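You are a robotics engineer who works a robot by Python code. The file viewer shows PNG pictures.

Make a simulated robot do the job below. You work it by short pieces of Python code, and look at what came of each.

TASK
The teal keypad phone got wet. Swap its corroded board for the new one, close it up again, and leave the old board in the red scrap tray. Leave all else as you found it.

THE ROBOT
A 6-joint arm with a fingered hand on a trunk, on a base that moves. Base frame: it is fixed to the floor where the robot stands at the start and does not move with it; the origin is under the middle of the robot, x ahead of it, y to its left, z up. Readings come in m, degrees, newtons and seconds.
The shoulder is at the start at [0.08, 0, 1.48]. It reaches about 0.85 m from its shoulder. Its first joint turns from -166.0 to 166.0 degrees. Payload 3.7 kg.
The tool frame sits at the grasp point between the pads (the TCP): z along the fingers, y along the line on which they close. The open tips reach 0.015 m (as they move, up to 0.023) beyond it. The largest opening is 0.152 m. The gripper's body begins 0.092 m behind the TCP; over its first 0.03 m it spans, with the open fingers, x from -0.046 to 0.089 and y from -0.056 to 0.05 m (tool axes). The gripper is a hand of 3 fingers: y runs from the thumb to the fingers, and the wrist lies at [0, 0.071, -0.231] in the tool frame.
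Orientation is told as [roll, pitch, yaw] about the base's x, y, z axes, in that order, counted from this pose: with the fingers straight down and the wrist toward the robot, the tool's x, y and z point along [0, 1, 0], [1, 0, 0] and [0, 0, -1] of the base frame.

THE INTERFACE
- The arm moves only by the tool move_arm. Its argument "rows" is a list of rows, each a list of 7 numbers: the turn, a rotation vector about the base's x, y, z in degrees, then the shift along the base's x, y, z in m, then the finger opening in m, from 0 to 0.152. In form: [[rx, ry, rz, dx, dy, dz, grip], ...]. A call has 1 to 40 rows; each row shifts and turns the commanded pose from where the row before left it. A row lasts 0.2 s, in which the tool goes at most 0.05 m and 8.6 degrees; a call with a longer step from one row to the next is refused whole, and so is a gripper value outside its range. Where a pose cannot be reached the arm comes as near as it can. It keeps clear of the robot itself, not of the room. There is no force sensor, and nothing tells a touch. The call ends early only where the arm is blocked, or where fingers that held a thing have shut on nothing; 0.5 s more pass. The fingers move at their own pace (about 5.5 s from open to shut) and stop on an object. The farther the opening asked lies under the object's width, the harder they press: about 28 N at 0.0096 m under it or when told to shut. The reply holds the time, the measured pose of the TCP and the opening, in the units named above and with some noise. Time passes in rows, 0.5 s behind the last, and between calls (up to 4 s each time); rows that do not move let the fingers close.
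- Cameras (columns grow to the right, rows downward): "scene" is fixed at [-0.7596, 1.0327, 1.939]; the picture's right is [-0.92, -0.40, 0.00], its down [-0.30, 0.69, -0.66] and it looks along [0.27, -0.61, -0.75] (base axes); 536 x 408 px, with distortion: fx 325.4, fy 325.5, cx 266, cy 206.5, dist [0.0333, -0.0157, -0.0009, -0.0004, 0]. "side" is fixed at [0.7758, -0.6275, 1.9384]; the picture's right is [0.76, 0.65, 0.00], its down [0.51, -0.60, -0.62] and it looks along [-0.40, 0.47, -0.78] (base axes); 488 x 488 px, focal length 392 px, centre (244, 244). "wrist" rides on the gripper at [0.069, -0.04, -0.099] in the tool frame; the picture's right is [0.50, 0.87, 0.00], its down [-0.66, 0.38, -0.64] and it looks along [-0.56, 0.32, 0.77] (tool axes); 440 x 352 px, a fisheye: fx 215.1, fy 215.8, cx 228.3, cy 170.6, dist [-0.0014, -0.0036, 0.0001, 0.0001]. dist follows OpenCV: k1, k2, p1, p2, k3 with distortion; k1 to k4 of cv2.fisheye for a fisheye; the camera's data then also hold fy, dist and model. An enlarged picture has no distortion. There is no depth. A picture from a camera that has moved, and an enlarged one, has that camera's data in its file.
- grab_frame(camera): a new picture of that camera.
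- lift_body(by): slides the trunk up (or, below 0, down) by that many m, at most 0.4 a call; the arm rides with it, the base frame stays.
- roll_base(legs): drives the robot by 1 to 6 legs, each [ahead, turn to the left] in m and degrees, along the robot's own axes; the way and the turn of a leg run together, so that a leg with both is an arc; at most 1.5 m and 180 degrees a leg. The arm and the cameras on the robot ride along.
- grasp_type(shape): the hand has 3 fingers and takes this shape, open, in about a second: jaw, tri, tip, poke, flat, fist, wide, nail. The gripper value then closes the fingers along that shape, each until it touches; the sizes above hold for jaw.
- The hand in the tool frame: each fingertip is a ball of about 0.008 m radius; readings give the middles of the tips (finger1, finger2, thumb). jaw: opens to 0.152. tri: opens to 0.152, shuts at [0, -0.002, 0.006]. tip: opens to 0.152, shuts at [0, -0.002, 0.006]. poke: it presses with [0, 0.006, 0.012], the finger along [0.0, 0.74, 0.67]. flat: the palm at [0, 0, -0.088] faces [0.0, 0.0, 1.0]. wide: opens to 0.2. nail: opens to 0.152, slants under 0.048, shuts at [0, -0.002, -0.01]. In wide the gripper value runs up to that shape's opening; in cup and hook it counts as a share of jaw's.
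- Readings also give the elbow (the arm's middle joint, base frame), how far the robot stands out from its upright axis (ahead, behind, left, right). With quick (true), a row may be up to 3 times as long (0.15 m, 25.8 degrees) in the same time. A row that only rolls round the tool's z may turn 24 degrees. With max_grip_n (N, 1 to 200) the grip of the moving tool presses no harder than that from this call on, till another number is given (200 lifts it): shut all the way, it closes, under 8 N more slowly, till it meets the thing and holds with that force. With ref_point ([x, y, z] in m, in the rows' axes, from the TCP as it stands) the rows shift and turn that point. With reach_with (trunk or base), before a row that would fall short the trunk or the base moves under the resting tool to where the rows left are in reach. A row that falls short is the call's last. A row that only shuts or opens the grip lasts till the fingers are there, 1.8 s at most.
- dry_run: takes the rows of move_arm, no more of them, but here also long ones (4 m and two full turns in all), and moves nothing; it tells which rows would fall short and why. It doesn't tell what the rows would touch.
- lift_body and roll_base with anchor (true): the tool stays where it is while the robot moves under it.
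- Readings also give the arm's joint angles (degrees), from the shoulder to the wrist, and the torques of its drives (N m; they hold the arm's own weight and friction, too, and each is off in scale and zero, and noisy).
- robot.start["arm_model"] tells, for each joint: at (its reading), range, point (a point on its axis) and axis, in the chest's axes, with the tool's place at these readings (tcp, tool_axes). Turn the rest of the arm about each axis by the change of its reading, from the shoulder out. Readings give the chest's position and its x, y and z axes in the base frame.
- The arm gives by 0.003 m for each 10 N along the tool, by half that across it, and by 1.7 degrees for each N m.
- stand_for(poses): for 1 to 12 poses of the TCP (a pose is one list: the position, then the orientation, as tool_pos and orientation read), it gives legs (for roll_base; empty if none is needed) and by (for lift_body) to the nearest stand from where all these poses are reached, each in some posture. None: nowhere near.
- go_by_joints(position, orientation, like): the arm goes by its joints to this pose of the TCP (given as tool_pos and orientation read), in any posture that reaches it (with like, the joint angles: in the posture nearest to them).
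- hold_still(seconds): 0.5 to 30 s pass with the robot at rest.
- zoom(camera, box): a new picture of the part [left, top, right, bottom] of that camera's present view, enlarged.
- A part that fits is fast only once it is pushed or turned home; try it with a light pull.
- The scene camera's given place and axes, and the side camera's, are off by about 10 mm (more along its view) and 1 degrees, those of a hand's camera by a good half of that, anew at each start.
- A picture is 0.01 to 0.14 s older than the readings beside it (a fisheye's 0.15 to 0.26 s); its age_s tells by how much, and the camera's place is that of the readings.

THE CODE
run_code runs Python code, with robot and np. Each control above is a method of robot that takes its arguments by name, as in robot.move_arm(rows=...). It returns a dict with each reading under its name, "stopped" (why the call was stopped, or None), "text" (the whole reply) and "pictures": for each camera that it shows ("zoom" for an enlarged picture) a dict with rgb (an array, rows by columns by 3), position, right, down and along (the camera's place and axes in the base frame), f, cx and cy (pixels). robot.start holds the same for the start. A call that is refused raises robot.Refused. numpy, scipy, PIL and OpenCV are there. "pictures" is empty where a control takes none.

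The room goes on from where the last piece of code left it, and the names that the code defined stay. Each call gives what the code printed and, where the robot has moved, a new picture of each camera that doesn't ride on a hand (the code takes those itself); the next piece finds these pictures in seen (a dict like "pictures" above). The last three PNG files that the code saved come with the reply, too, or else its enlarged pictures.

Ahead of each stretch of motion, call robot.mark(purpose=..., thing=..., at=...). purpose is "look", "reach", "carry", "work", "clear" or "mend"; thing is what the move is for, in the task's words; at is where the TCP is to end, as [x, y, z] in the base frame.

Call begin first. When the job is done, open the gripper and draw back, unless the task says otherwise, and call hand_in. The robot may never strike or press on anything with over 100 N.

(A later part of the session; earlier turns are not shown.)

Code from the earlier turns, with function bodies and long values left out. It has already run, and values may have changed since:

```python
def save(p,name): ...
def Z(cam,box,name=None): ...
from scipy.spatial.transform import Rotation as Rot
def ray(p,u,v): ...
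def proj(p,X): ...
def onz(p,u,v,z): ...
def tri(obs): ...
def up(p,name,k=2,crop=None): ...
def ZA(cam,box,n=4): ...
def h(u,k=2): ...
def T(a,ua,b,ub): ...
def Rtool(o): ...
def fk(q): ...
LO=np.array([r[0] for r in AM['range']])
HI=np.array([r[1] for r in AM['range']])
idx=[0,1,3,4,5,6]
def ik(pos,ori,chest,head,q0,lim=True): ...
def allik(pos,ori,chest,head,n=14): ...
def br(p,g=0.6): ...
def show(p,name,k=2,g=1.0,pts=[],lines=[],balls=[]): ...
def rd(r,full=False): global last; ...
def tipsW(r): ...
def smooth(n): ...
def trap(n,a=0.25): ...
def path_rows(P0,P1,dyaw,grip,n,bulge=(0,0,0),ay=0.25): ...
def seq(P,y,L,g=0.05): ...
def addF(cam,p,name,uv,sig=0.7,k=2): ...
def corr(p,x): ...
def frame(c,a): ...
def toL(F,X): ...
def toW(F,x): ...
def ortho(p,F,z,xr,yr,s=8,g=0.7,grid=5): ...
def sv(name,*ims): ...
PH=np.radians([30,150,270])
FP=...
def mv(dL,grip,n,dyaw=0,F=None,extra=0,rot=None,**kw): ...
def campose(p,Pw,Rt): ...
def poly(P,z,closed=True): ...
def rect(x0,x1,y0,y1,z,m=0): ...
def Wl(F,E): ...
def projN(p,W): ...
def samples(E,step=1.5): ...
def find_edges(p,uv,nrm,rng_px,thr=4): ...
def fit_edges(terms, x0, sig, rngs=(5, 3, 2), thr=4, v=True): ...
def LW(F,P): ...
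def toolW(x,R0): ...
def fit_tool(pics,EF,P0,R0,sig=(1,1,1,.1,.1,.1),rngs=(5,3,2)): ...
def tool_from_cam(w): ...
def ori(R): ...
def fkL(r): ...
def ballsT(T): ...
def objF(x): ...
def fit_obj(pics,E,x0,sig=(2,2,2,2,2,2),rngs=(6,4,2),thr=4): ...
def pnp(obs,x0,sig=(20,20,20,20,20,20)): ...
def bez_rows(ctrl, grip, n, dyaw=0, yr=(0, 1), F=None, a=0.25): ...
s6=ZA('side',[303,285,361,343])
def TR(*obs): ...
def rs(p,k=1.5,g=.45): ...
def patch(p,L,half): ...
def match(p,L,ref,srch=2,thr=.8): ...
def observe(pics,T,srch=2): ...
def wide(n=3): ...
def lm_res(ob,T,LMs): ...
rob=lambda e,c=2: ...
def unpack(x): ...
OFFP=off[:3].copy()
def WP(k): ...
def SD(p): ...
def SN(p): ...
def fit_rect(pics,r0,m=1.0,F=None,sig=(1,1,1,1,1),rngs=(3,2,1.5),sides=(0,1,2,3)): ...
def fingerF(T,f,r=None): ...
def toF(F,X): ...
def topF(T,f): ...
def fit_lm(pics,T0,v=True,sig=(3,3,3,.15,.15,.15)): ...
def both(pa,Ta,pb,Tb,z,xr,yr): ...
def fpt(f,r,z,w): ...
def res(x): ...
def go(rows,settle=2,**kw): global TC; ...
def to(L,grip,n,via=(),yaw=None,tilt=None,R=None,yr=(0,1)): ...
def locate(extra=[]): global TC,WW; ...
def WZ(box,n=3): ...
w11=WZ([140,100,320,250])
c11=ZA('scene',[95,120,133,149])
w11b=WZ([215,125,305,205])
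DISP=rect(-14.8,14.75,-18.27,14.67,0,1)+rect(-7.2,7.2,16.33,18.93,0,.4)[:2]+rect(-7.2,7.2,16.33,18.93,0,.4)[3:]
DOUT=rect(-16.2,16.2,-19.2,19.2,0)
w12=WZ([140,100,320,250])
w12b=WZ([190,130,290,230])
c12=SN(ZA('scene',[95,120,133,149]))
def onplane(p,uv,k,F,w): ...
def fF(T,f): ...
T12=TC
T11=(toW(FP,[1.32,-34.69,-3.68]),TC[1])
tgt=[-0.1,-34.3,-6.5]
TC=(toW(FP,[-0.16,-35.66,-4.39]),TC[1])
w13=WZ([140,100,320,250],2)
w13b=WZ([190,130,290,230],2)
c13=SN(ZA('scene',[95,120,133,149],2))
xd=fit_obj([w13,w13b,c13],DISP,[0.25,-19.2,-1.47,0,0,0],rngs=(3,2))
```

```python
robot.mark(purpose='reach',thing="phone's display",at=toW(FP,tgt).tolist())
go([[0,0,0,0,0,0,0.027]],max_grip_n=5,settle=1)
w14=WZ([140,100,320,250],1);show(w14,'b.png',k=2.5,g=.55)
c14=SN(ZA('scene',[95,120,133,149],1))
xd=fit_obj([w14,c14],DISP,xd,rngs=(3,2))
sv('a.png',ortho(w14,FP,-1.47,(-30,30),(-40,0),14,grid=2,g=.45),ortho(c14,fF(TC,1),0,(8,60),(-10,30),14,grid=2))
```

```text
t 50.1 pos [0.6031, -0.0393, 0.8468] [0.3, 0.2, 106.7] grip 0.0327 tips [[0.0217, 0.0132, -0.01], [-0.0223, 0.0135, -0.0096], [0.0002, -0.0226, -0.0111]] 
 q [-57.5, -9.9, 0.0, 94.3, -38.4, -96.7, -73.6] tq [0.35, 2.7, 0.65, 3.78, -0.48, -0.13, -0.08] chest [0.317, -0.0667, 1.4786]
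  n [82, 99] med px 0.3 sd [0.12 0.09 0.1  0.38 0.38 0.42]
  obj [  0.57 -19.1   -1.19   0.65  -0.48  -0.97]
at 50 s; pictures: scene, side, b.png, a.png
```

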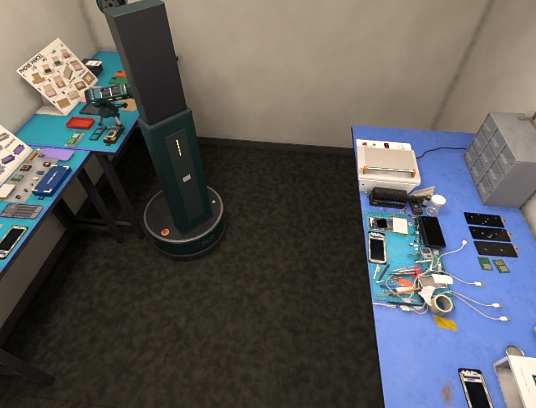

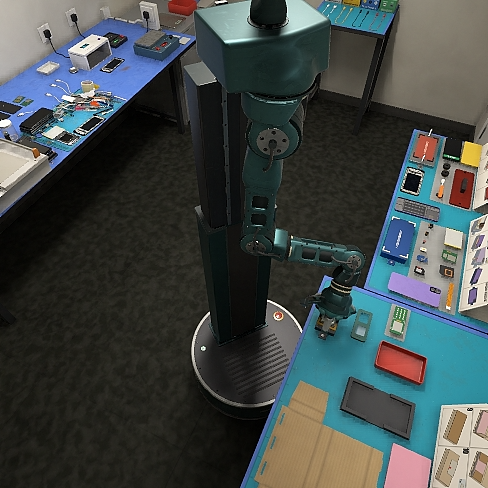

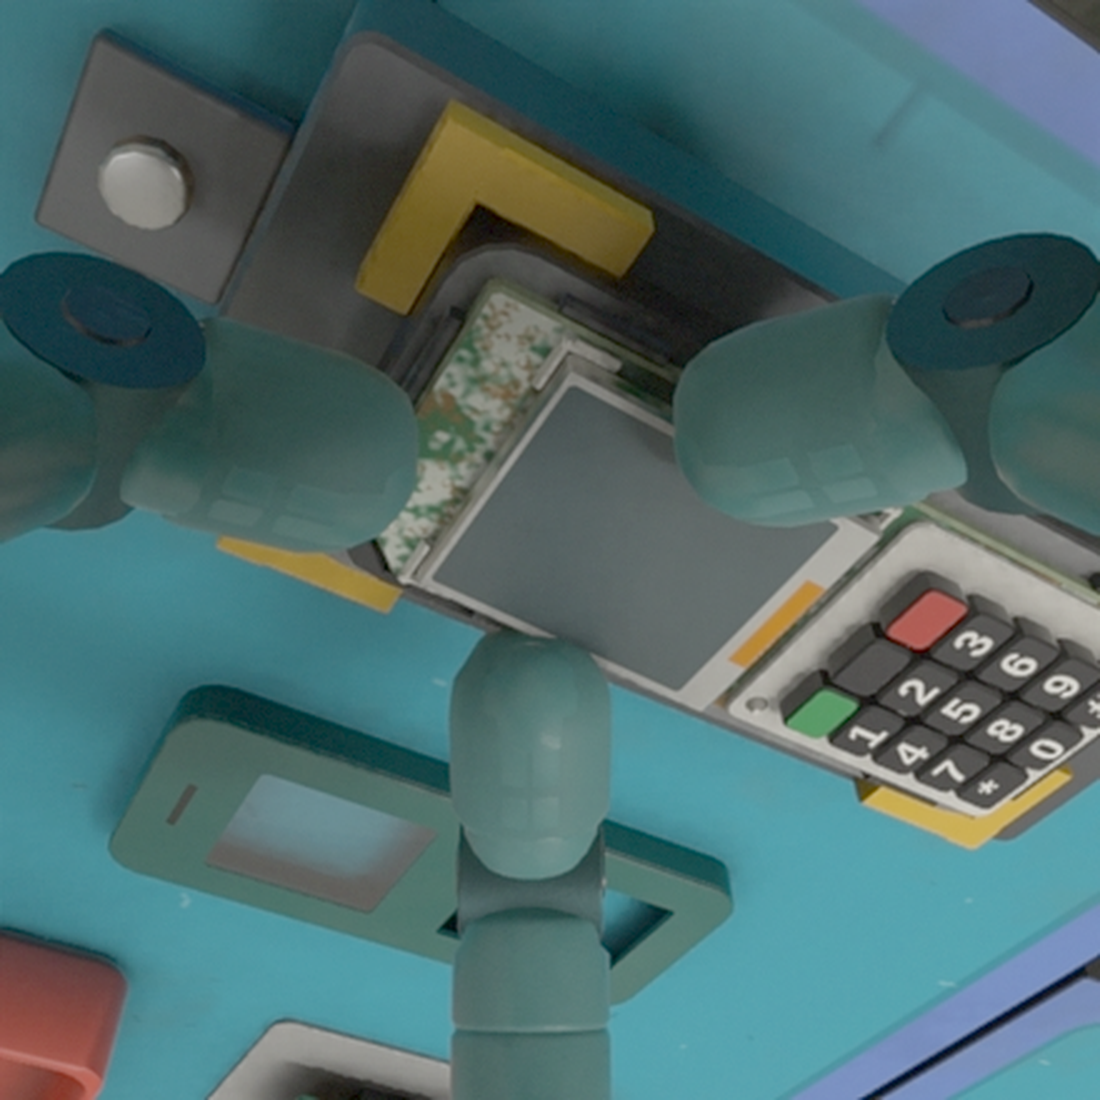

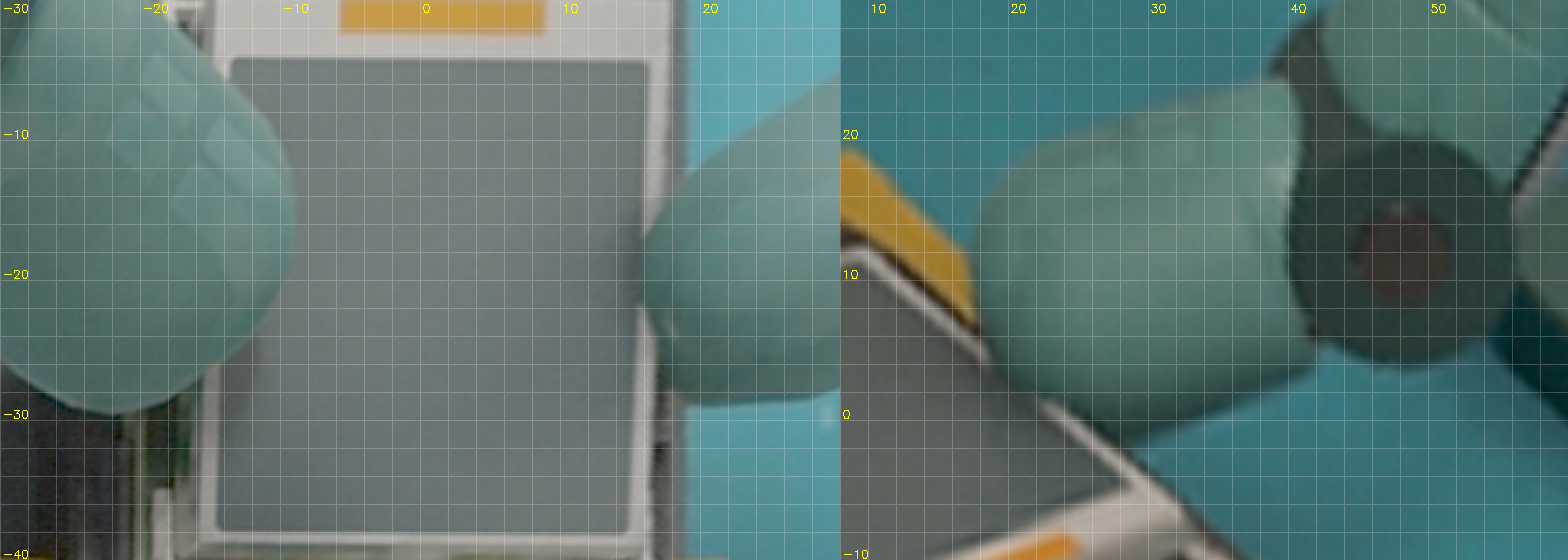

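```python
c=toL(FP,TC[0]);tgt=c+[0,0,14]
robot.mark(purpose='carry',thing="phone's display",at=toW(FP,tgt).tolist())
go(to(tgt,0.027,4))
w15=WZ([140,100,320,250],1);show(w15,'a.png',k=2.5,g=.55)
c15=SN(ZA('scene',[95,118,133,147],1));show(c15,'b.png',g=.55)
```

```text
t 51.4 pos [0.603, -0.0383, 0.8616] [0.3, 0.2, 106.7] grip 0.0327 tips [[0.0217, 0.0132, -0.01], [-0.0223, 0.0135, -0.0096], [0.0002, -0.0226, -0.0111]] 
 q [-57.6, -10.4, 0.0, 98.0, -38.6, -99.2, -75.4] tq [0.51, 2.43, 0.28, 3.75, -0.47, -0.06, -0.08] chest [0.317, -0.0666, 1.4786]
at 51 s; pictures: scene, side, a.png, b.png
```

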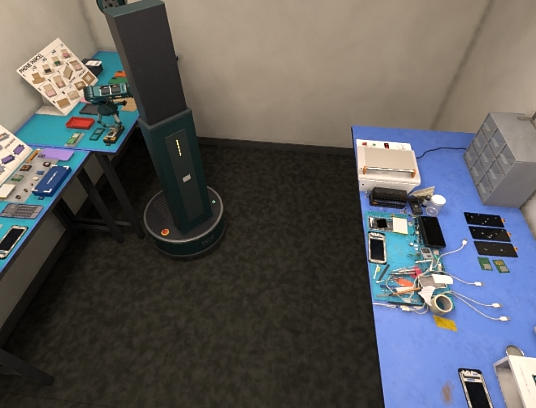

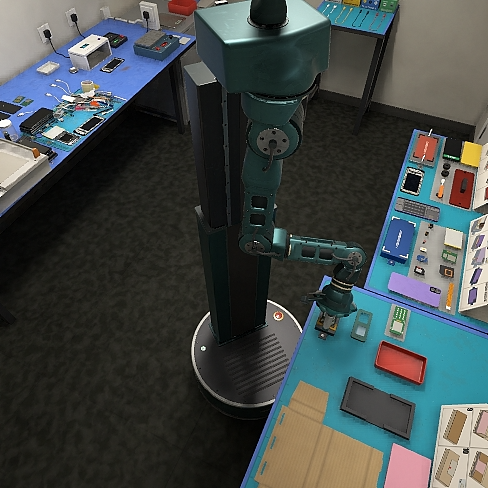

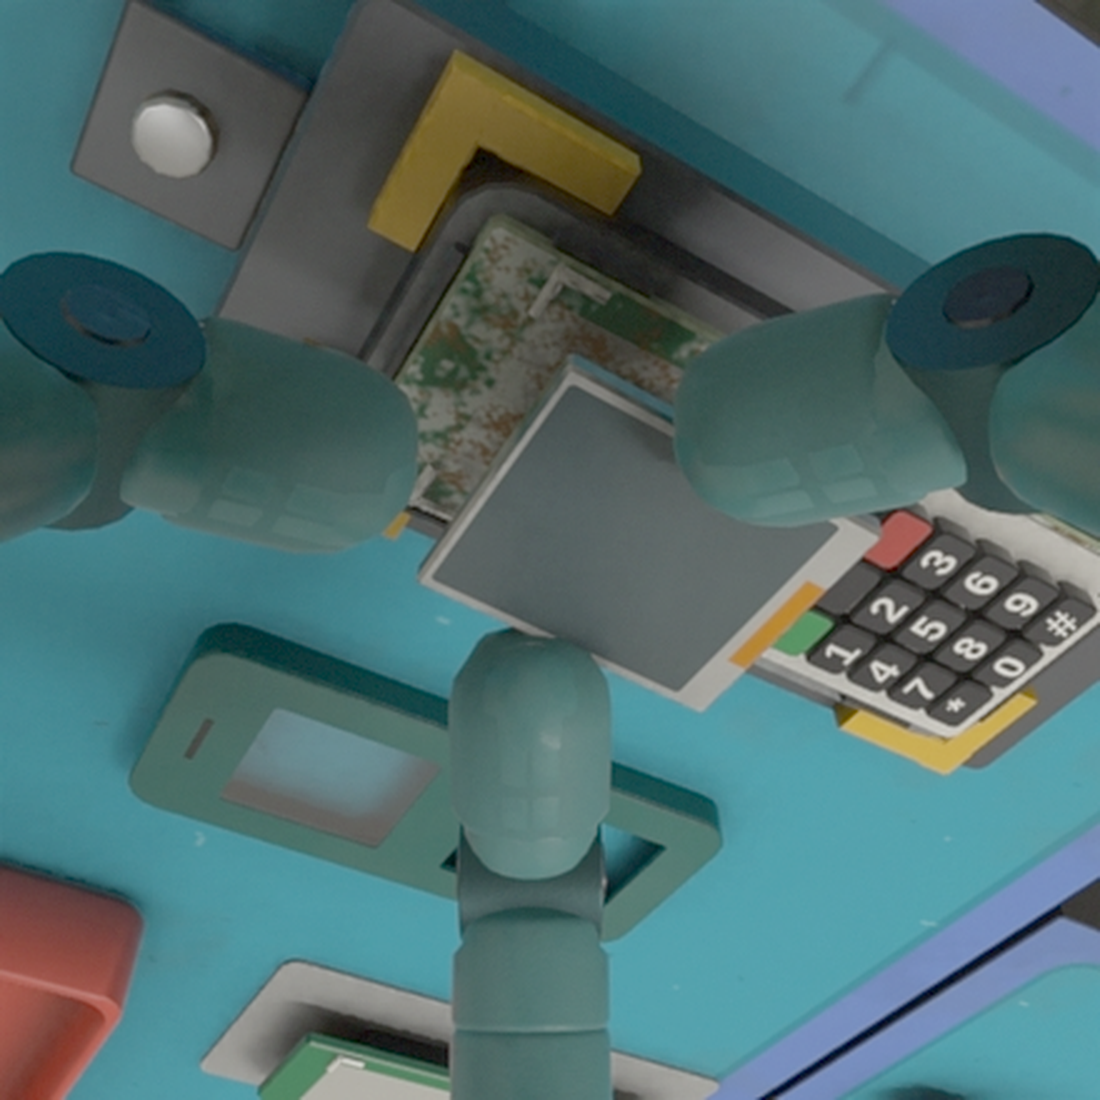

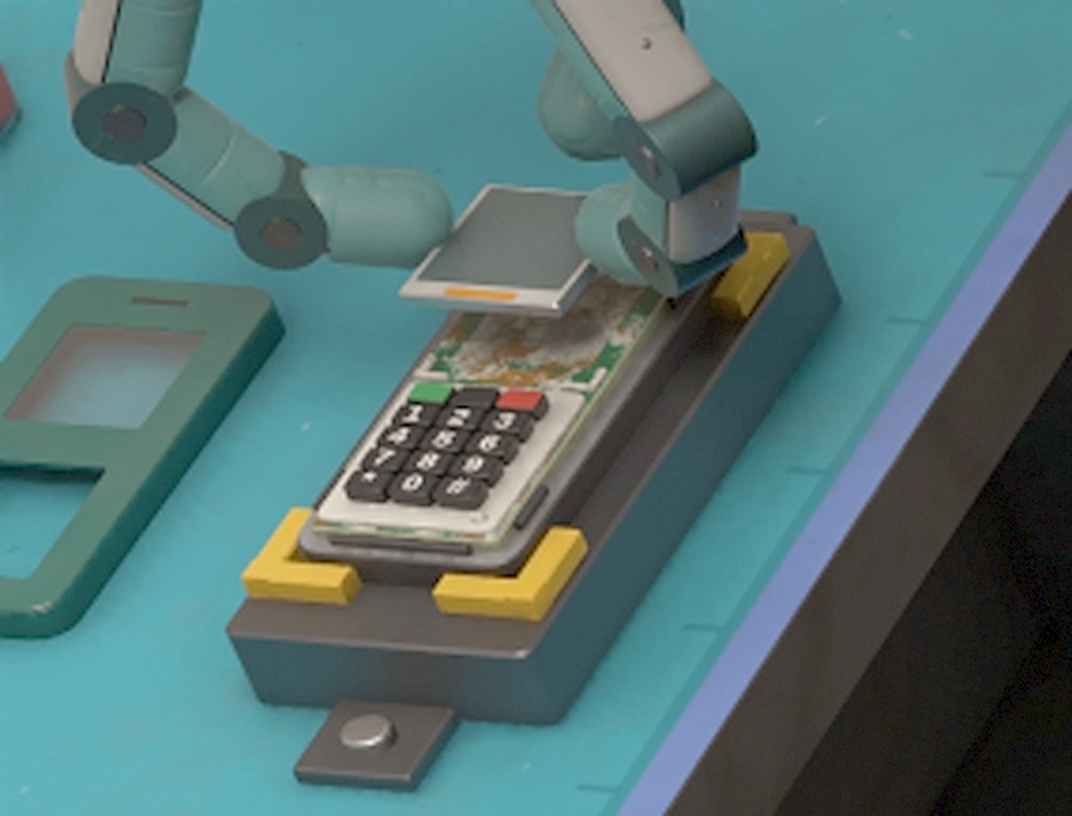

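```python
locate()
w15=WZ([140,100,320,250],2);w15b=WZ([190,130,300,230],2);w15c=WZ([170,85,270,185],2)
c15=SN(ZA('scene',[95,118,133,147],2));s15=SD(ZA('side',[303,285,361,343],2))
x=pnp([(w15,2.5,(-14.8,-18.27,0),(574,386)),(w15,2.5,(14.75,-18.27,0),(430,579)),(w15,2.5,(14.75,14.67,0),(680,692)),(w15,2.5,(7.2,16.33,0),(729,661)),(w15,2.5,(-7.2,16.33,0),(806,581)),(c15,2,(14.75,14.67,0),(416,280)),(c15,2,(-14.8,14.67,0),(563,289))],[0.5,-19,13,0,0,0])
xd=fit_obj([w15,w15b,c15,s15],DISP,x,rngs=(3,2))
def inhand(x):
    F=objF(x);return TC[1].T@(F[0]-TC[0]),TC[1].T@F[1]
HD=inhand(xd);print(HD[0]*1000)
show(w15c,'a.png',k=2.5,g=.5,lines=Wl(FP,rect(-18.7,19.2,-48.6,49,-4.65)));show(s15,'b.png',g=.6,lines=Wl(FP,rect(-18.7,19.2,-48.6,49,-4.65)))
```

```text
lm 12 tool [ -0.1  -33.98   7.3   -0.01  -0.03  -0.02] d [-0.53  0.29  0.07] ori [  0.23  -0.01 106.42] cost 0.9 sd [0.06 0.06 0.1  0.05 0.06 0.02]
  pnp [ -0.64 -19.62  13.98   1.89   0.74  -0.5 ] rms 0.6
  n [116, 113, 108, 49] med px 0.24 sd [0.06 0.04 0.08 0.19 0.2  0.16]
  obj [ -0.27 -19.52  13.45   2.98   0.09  -0.47]
[ 0.181  14.453  -6.1478]
at 51 s; pictures: a.png, b.png
```

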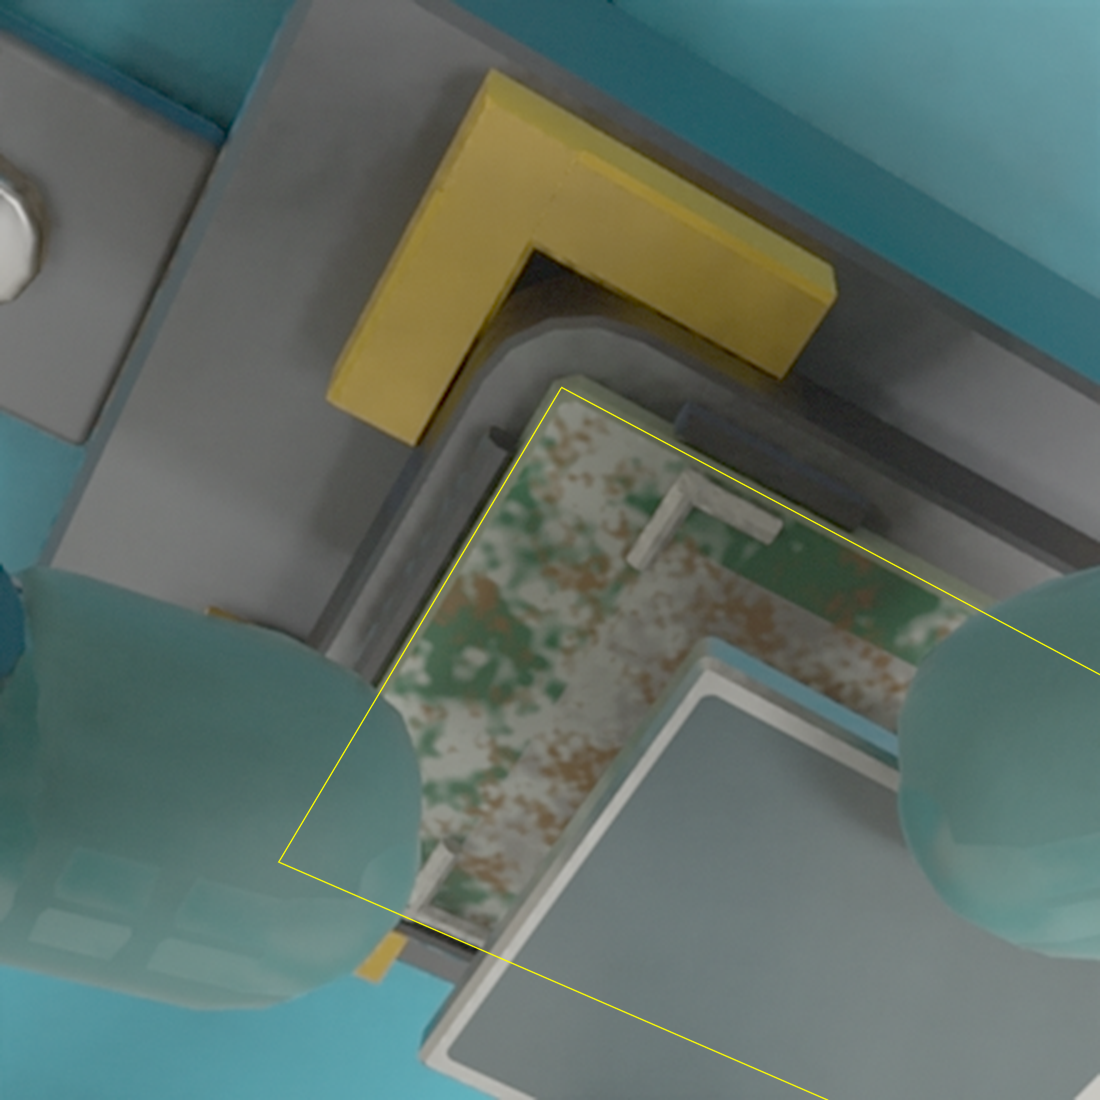

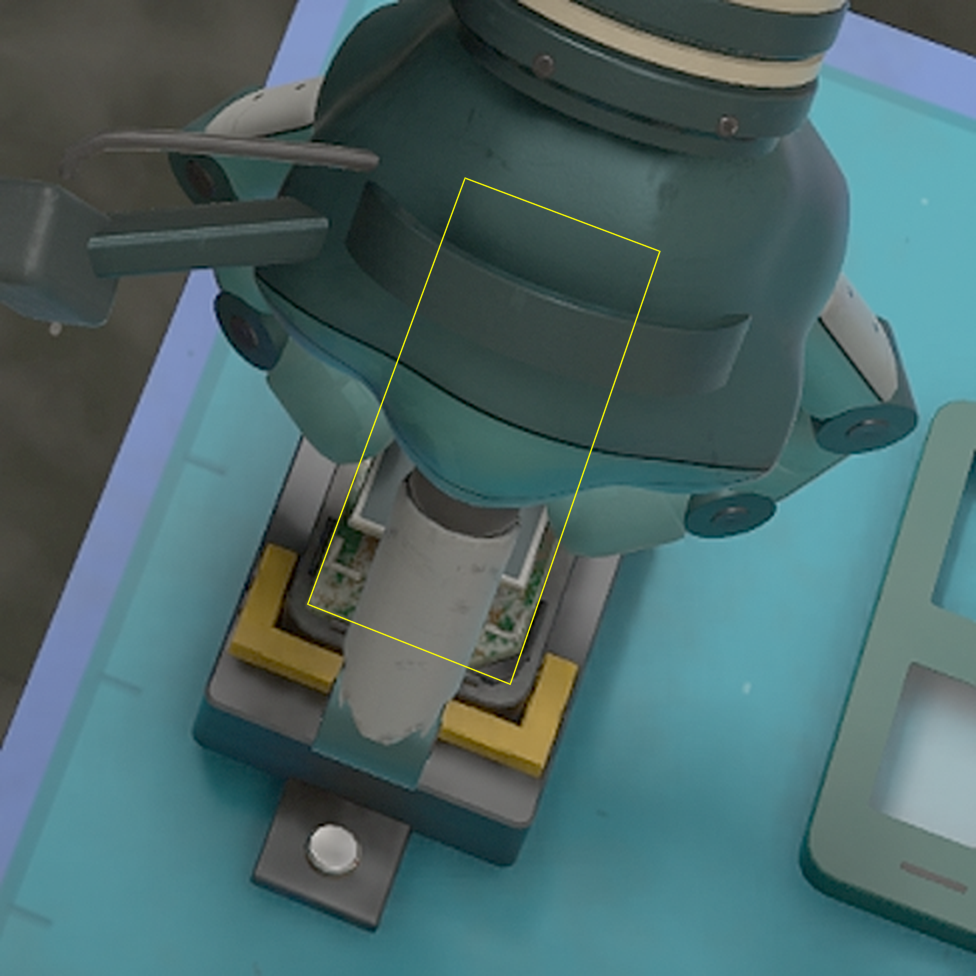

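```python
def circ(x,y,z,r,n=12): return poly([(x+r/np.cos(np.pi/n)*np.cos(a),y+r/np.cos(np.pi/n)*np.sin(a)) for a in np.arange(n)*2*np.pi/n],z)
DOMES=sum([circ(x,9.77+7.635*k,0,2.5) for x in (-10.18,0,10.18) for k in range(5)],[])
SHLD=rect(-13.7,13.7,-39.3,-5.9,0,1)+rect(-7.65,7.65,-3.75,0.4,0,.4)
BOUT=poly([(-19,-48.7),(11.3,-48.7),(19,-41.2),(19,48.7),(-19,48.7)],-.3)
BRK=sum([poly([(sx*x,-19.35+sy*y) for x,y in [(11.7,20.9),(17.9,20.9),(17.9,14.7),(16.8,14.7),(16.8,19.8),(11.7,19.8)]],1.4) for sx in (1,-1) for sy in (1,-1)],[])
sN=SD(ZA('side',[376,299,422,345],3));cN=SN(ZA('scene',[59,127,91,151],3))
xb=fit_obj([sN,cN,WP(6)[4]],DOMES+SHLD,[199.3,61.5,-19.55,0,0,0],sig=(1,1,1,.05,.05,1),rngs=(3,2))
show(sN,'a.png',lines=Wl(objF(xb),DOMES+SHLD+BOUT+BRK));show(WP(6)[4],'b.png',k=2.5,lines=Wl(objF(xb),DOMES+SHLD+BOUT+BRK))
def tool_for(H,F,L):
    R=F[1]@H[1].T;return toL(FP,toW(F,L)-R@H[0]),R
Lt,Rt_=tool_for(HD,objF(xb),[0,-19.35,3.2+.8]);print(Lt,ori(Rt_))
rows=to(Lt+[0,0,6],0.027,20,via=[(10,-31,15),(120,5,15),Lt+[0,0,28]],R=Rt_,yr=(.1,.8))
print(robot.dry_run(rows=rows+[[0,0,0,0,0,-.006,.027]])['text'])
print(robot.dry_run(rows=rows+[[0,0,0,*(FP[1]@[0,.045,-.006]),.027]])['text'])
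```

```text
n [325, 326, 275] med px 0.48 sd [0.04 0.04 0.03 0.04 0.05 0.07]
  obj [199.33  61.57 -19.39   0.03   0.    -0.36]
[199.4092  27.4703 -20.7983] [  0.1531   2.9377 106.5193]
would fall short: row 21 (row 21: the arm is stretched; short by 0.005 m and 0.0 degrees; the last pose is in reach with the trunk moved by -0.1 m; with reach_with the robot looks for a place from which the rows are in reach)
fingertips at the last pose, as now bent (base frame): [[0.751, 0.083, 0.842], [0.794, 0.096, 0.842], [0.783, 0.056, 0.845]]
would fall short: row 21 (row 21: the arm is stretched; short by 0.042 m and 0.0 degrees; the last pose is in reach with the trunk moved by -0.1 m; with reach_with the robot looks for a place from which the rows are in reach)
fingertips at the last pose, as now bent (base frame): [[0.739, 0.126, 0.842], [0.781, 0.139, 0.842], [0.77, 0.099, 0.845]]
at 51 s; pictures: scene, side, a.png, b.png
```

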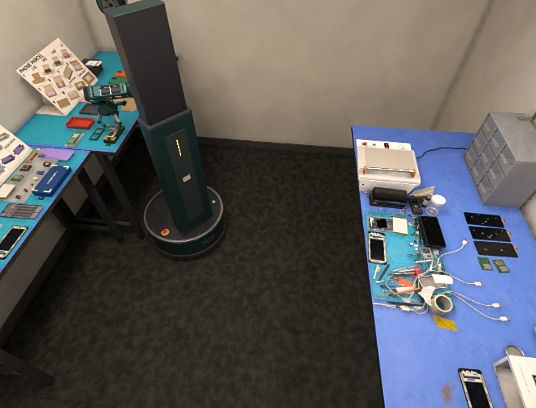

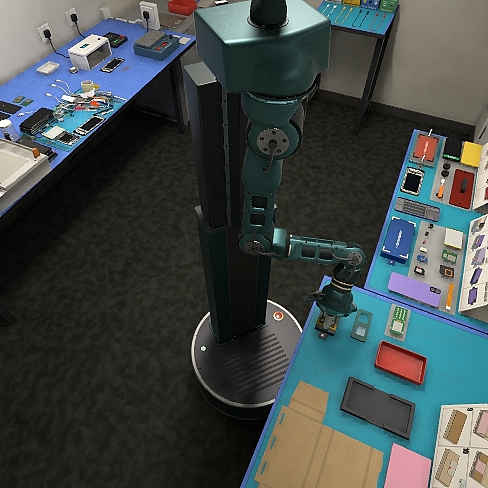

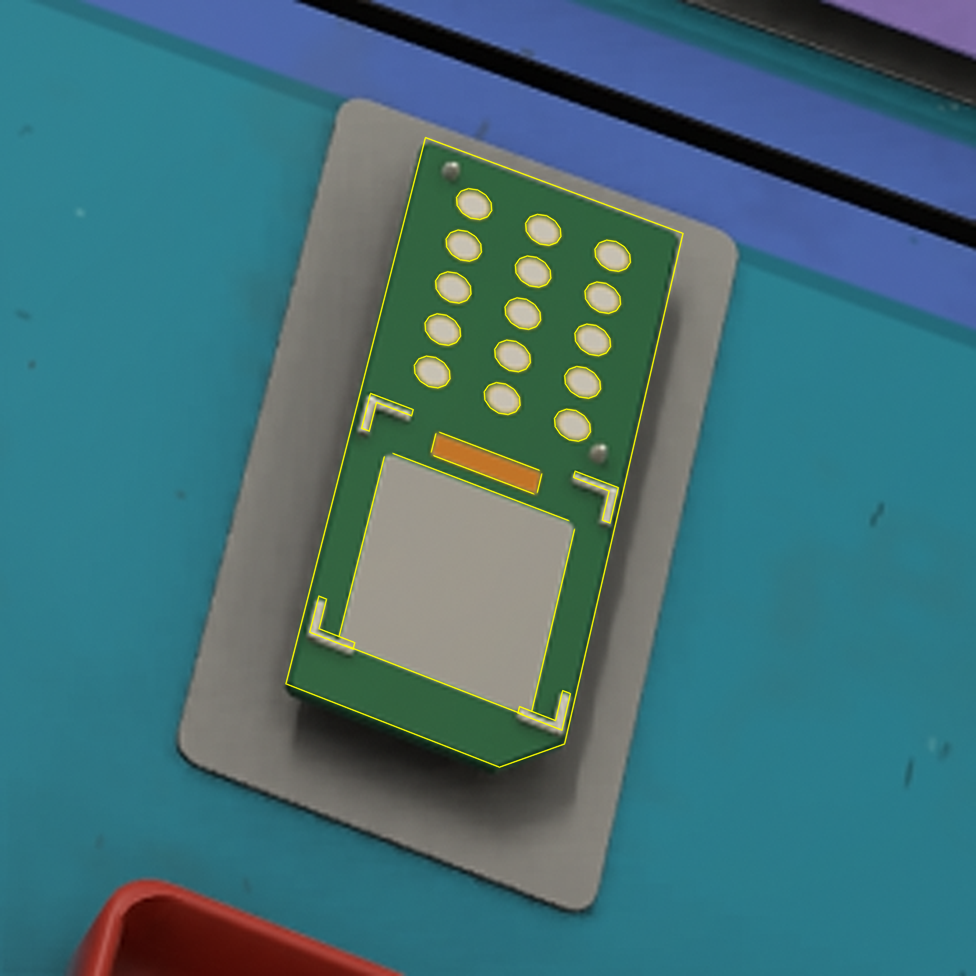

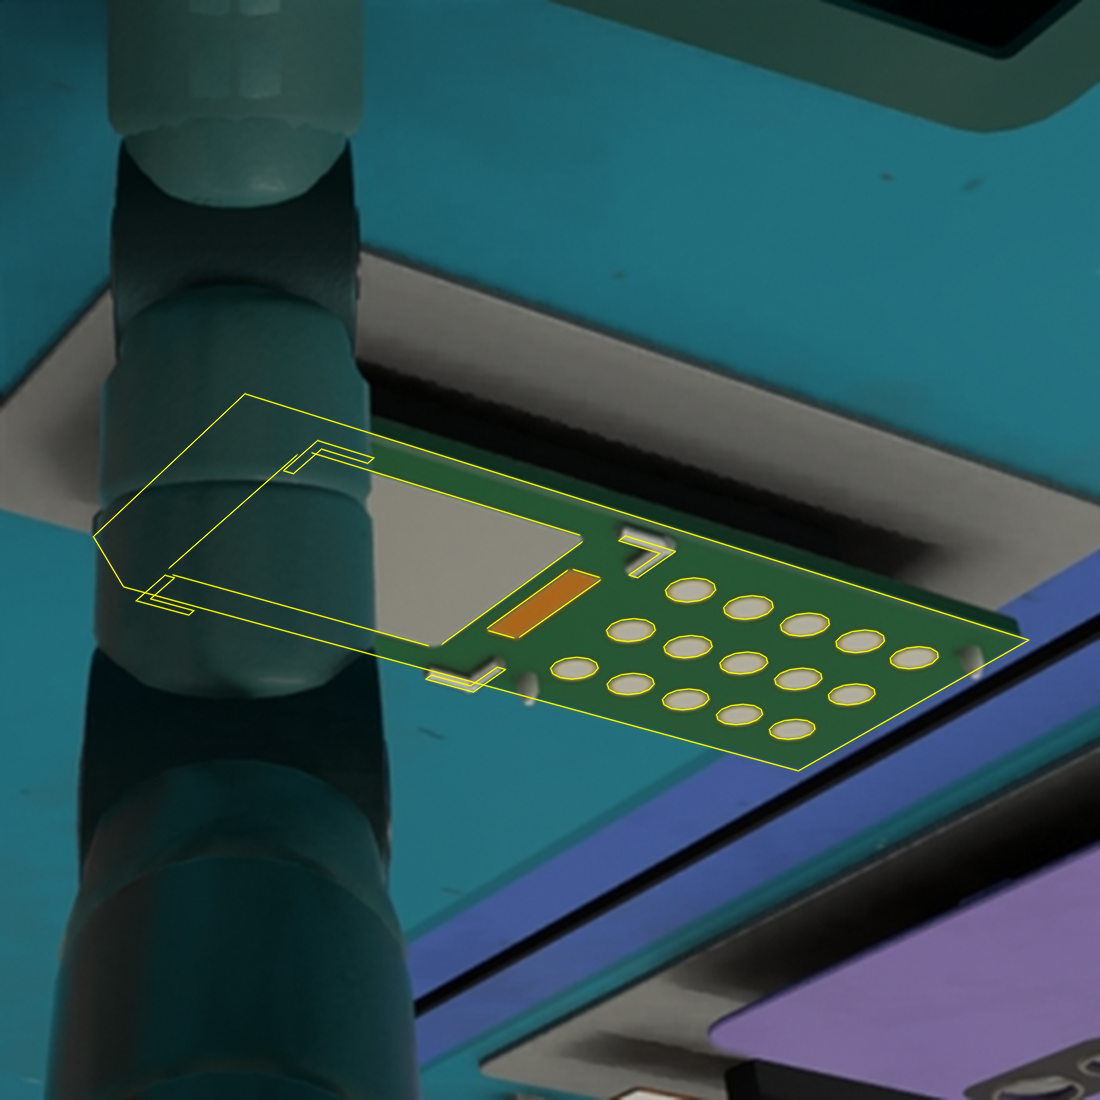

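```python
def fit_off(pics,E,F,sig=(.5,.5,.5),rngs=(2.5,2)):
    P,D=samples(E,.5)
    def mk(p): return lambda x:(projN(p,LW(F,P+x)),projN(p,LW(F,P+x+.3*D)))
    return fit_edges([(p,mk(p)) for p in pics],np.zeros(3),np.array(sig),rngs).round(2)
print('brk',fit_off([sN,cN,WP(6)[4]],BRK,objF(xb)),'out',fit_off([sN,cN,WP(6)[4]],BOUT,objF(xb)))
print('old brk',fit_off(WP(8)[:3]+WP(6)[:3]+[SD(s6)],BRK,objF([0.25,0.15,-4.65,0,0,0])))
for cz in (1.44,1.43,1.42,1.41):
    o=[]
    for L_,o_ in [((0,-34,15),(0,0,106.4)),((0,11,12),(0,0,106.4)),((199,27,-21),(0,3,106.4)),((199,72,-21),(0,3,106.4)),((199,72,-21),(0,0,106.4)),((-8,0,-8),(0,0,196.4)),((-8,0,20),(0,0,196.4)),((190,61,-25),(0,0,196.4)),((228,-66,-28),(0,0,106.4)),((90,0,-20),(0,0,196.4)),((90,0,15),(0,0,196.4))]:
        q,e=ik(toW(FP,L_),o_,np.array([.3165,-.066,cz]),-23.85,[-50,10,0,80,-30,-85,-100 if o_[2]<150 else -160])
        m=np.minimum(q-LO,HI-q)[idx];o.append('X' if e>.5 else f'{m.min():.0f}(j{idx[m.argmin()]+1},el{q[3]:.0f},sh{q[1]:.0f})')
    print(cz,o)
```

```text
n [166, 152, 66] med px 0.62 sd [0.06 0.07 0.06]
  n [515, 507, 378] med px 0.51 sd [0.03 0.05 0.03]
brk [-0.1  -0.26 -0.12] out [-0.15  0.1  -0.1 ]
  n [170, 174, 122, 82, 94, 88, 149] med px 0.37 sd [0.03 0.06 0.11]
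old brk [ 0.3  -0.5   0.83]
1.44 ['8(j6,el109,sh-12)', '2(j6,el106,sh-9)', '24(j6,el46,sh29)', '24(j6,el36,sh34)', '24(j6,el42,sh32)', '8(j7,el114,sh-26)', '7(j7,el121,sh-26)', '12(j7,el77,sh10)', '36(j6,el41,sh32)', '1(j7,el100,sh-9)', '1(j7,el108,sh-10)']
1.43 ['7(j6,el111,sh-12)', '1(j6,el108,sh-9)', '21(j6,el50,sh28)', '21(j6,el42,sh33)', '21(j6,el46,sh31)', '8(j7,el117,sh-26)', '7(j7,el123,sh-26)', '12(j7,el80,sh9)', '33(j6,el45,sh30)', '1(j7,el102,sh-10)', '0(j7,el110,sh-10)']
1.42 ['5(j6,el114,sh-12)', 'X', '19(j6,el54,sh27)', '18(j6,el46,sh32)', '19(j6,el50,sh30)', '7(j7,el119,sh-26)', '6(j7,el125,sh-26)', '11(j7,el82,sh9)', '31(j6,el50,sh29)', '1(j7,el104,sh-10)', '0(j7,el112,sh-10)']
1.41 ['3(j6,el116,sh-11)', 'X', '17(j6,el57,sh27)', '16(j6,el50,sh31)', '16(j6,el54,sh29)', '7(j7,el121,sh-26)', '6(j7,el127,sh-26)', '11(j7,el84,sh9)', '28(j6,el53,sh29)', '1(j7,el107,sh-10)', '0(j7,el114,sh-10)']
at 51 s; pictures: none, as the robot has not moved
```

```python
Lt,Rt_=tool_for(HD,objF(xb),[-0.1,-19.65,3.2+.8])
robot.mark(purpose='carry',thing="phone's display, onto the new board",at=toW(FP,Lt).tolist())
go(to(Lt+[0,0,48],0.027,16,via=[(12,-30,22)],R=Rt_,yr=(.1,.9)),settle=0)
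rd(robot.lift_body(by=-0.04));TC=(TC[0]+[0,0,-.04],TC[1])
print(toL(FP,last['tool_pos'])+OFFP,toL(FP,TC[0]))
locate()
w16=WZ([140,100,320,250],2);show(w16,'a.png',k=2.5,g=.55,lines=Wl(objF(xb),DOMES+SHLD+BRK))
c16=SN(ZA('scene',[55,120,95,150],2));show(c16,'b.png',g=.55)
```

```text
t 55.0 pos [0.7767, 0.076, 0.879] [0.3, 2.8, 106.6] grip 0.0327 tips [[0.0217, 0.0132, -0.01], [-0.0223, 0.0135, -0.0096], [0.0002, -0.0226, -0.0111]] 
 q [-58.8, 29.2, 0.0, 47.9, -40.2, -92.8, -68.2] tq [-0.18, 12.11, 0.29, 4.06, -0.51, -0.26, -0.05] chest [0.3172, -0.0665, 1.4786]
t 56.1 pos [0.7774, 0.0757, 0.8399] [0.3, 3.3, 106.6] grip 0.0327 tips [[0.0217, 0.0132, -0.01], [-0.0223, 0.0135, -0.0096], [0.0002, -0.0226, -0.0111]] 
 q [-59.0, 29.4, 0.0, 47.4, -40.6, -92.8, -67.8] tq [0.32, 12.21, 0.29, 3.77, -0.52, -0.12, -0.11] chest [0.315, -0.0664, 1.4397]
[200.2038  26.3788 -13.7   ] [199.3073  27.1709 -12.7985]
  lm 11 tool [198.04  26.76 -13.87   0.14   0.08  -0.1 ] d [-1.27 -0.41 -1.08] ori [  0.23   2.8  106.42] cost 2.0 sd [0.07 0.08 0.13 0.1  0.08 0.05]
at 56 s; pictures: scene, side, a.png, b.png
```

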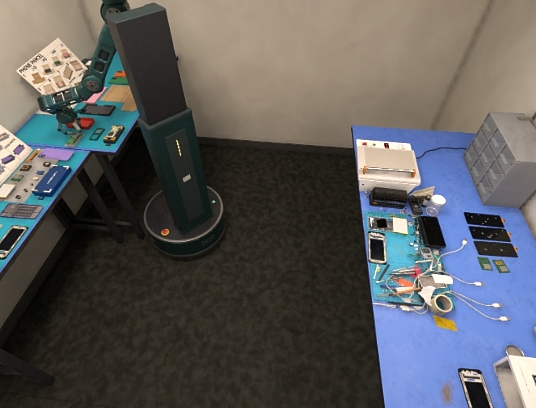

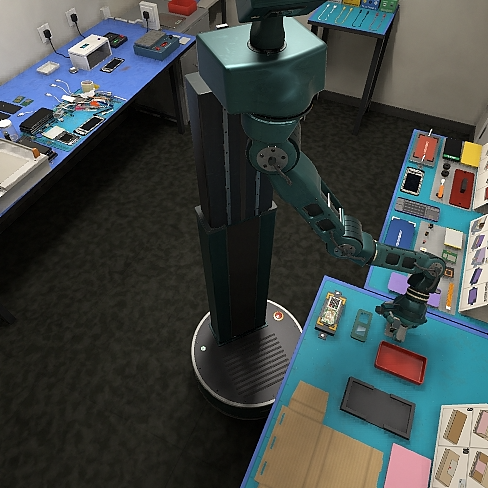

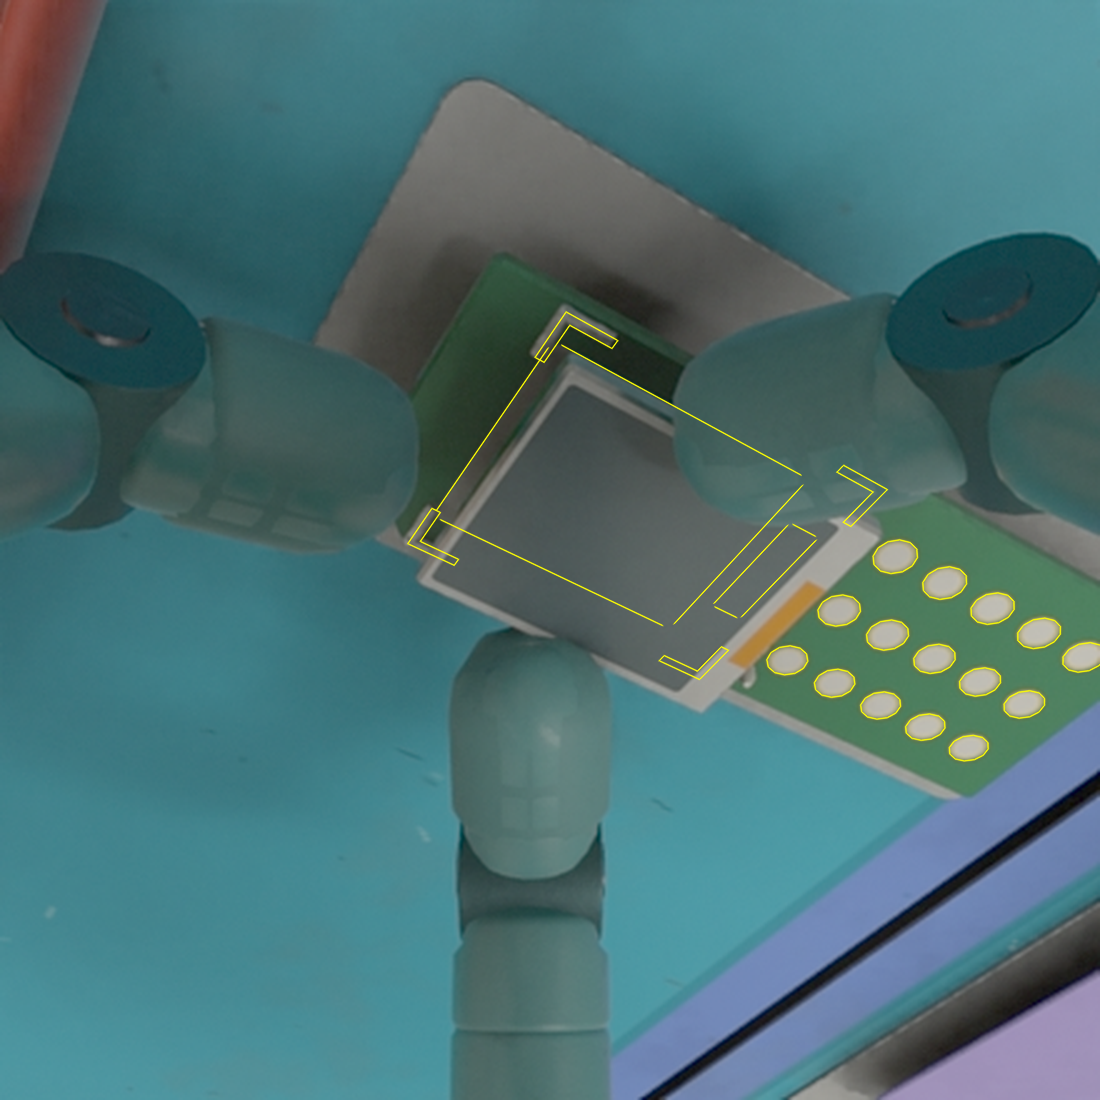

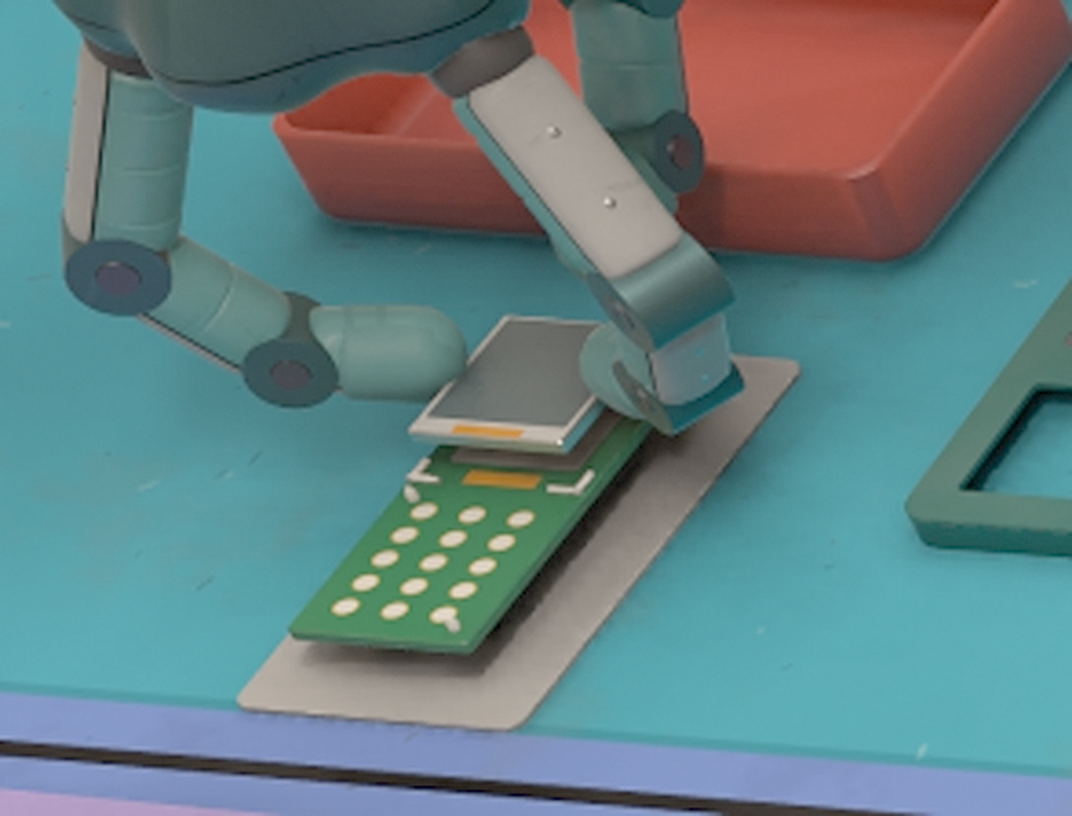

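```python
def relF(x,xref):
    A,B=objF(x),objF(xref);return np.r_[toL(B,A[0]),np.degrees(Rot.from_matrix(B[1].T@A[1]).as_rotvec())].round(2)
def pred(H):
    return np.r_[toL(FP,TC[0]+TC[1]@H[0]),np.degrees(Rot.from_matrix(FP[1].T@TC[1]@H[1]).as_rotvec())]
s16=SD(ZA('side',[372,295,426,349],3));w16b=WZ([190,130,300,230],3)
x=fit_obj([c16,s16],DISP,pred(HD),sig=(2,2,2,.5,.5,1));print(relF(x,xb))
x=fit_obj([w16,w16b,c16,s16],DISP,pred(HD),sig=(2,2,2,1,1,1));print(relF(x,xb),relF(pred(HD),xb))
print('brk',fit_off([sN,cN,c16,w16,w16b],BRK,objF(xb)))
show(s16,'a.png',g=.6,lines=Wl(objF(x),DISP+DOUT))
show(w16b,'b.png',k=2.5,g=.45,lines=Wl(objF(x),DOUT))
```

```text
n [113, 76] med px 0.22 sd [0.1  0.09 0.09 0.27 0.31 0.39]
  obj [197.45  41.31  -8.37   0.38   0.41  -0.37]
[ -1.75 -20.26  11.03   0.34   0.41  -0.  ]
  n [117, 115, 110, 78] med px 0.24 sd [0.07 0.04 0.08 0.18 0.2  0.16]
  obj [197.79  41.43  -8.32   0.3    0.09  -0.42]
[ -1.41 -20.15  11.08   0.26   0.08  -0.05] [ -1.33 -20.07  10.96   0.14   0.08  -0.1 ]
  n [178, 155, 95, 115, 65] med px 0.71 sd [0.05 0.05 0.06]
brk [ 0.1  -0.23 -0.39]
at 56 s; pictures: a.png, b.png
```

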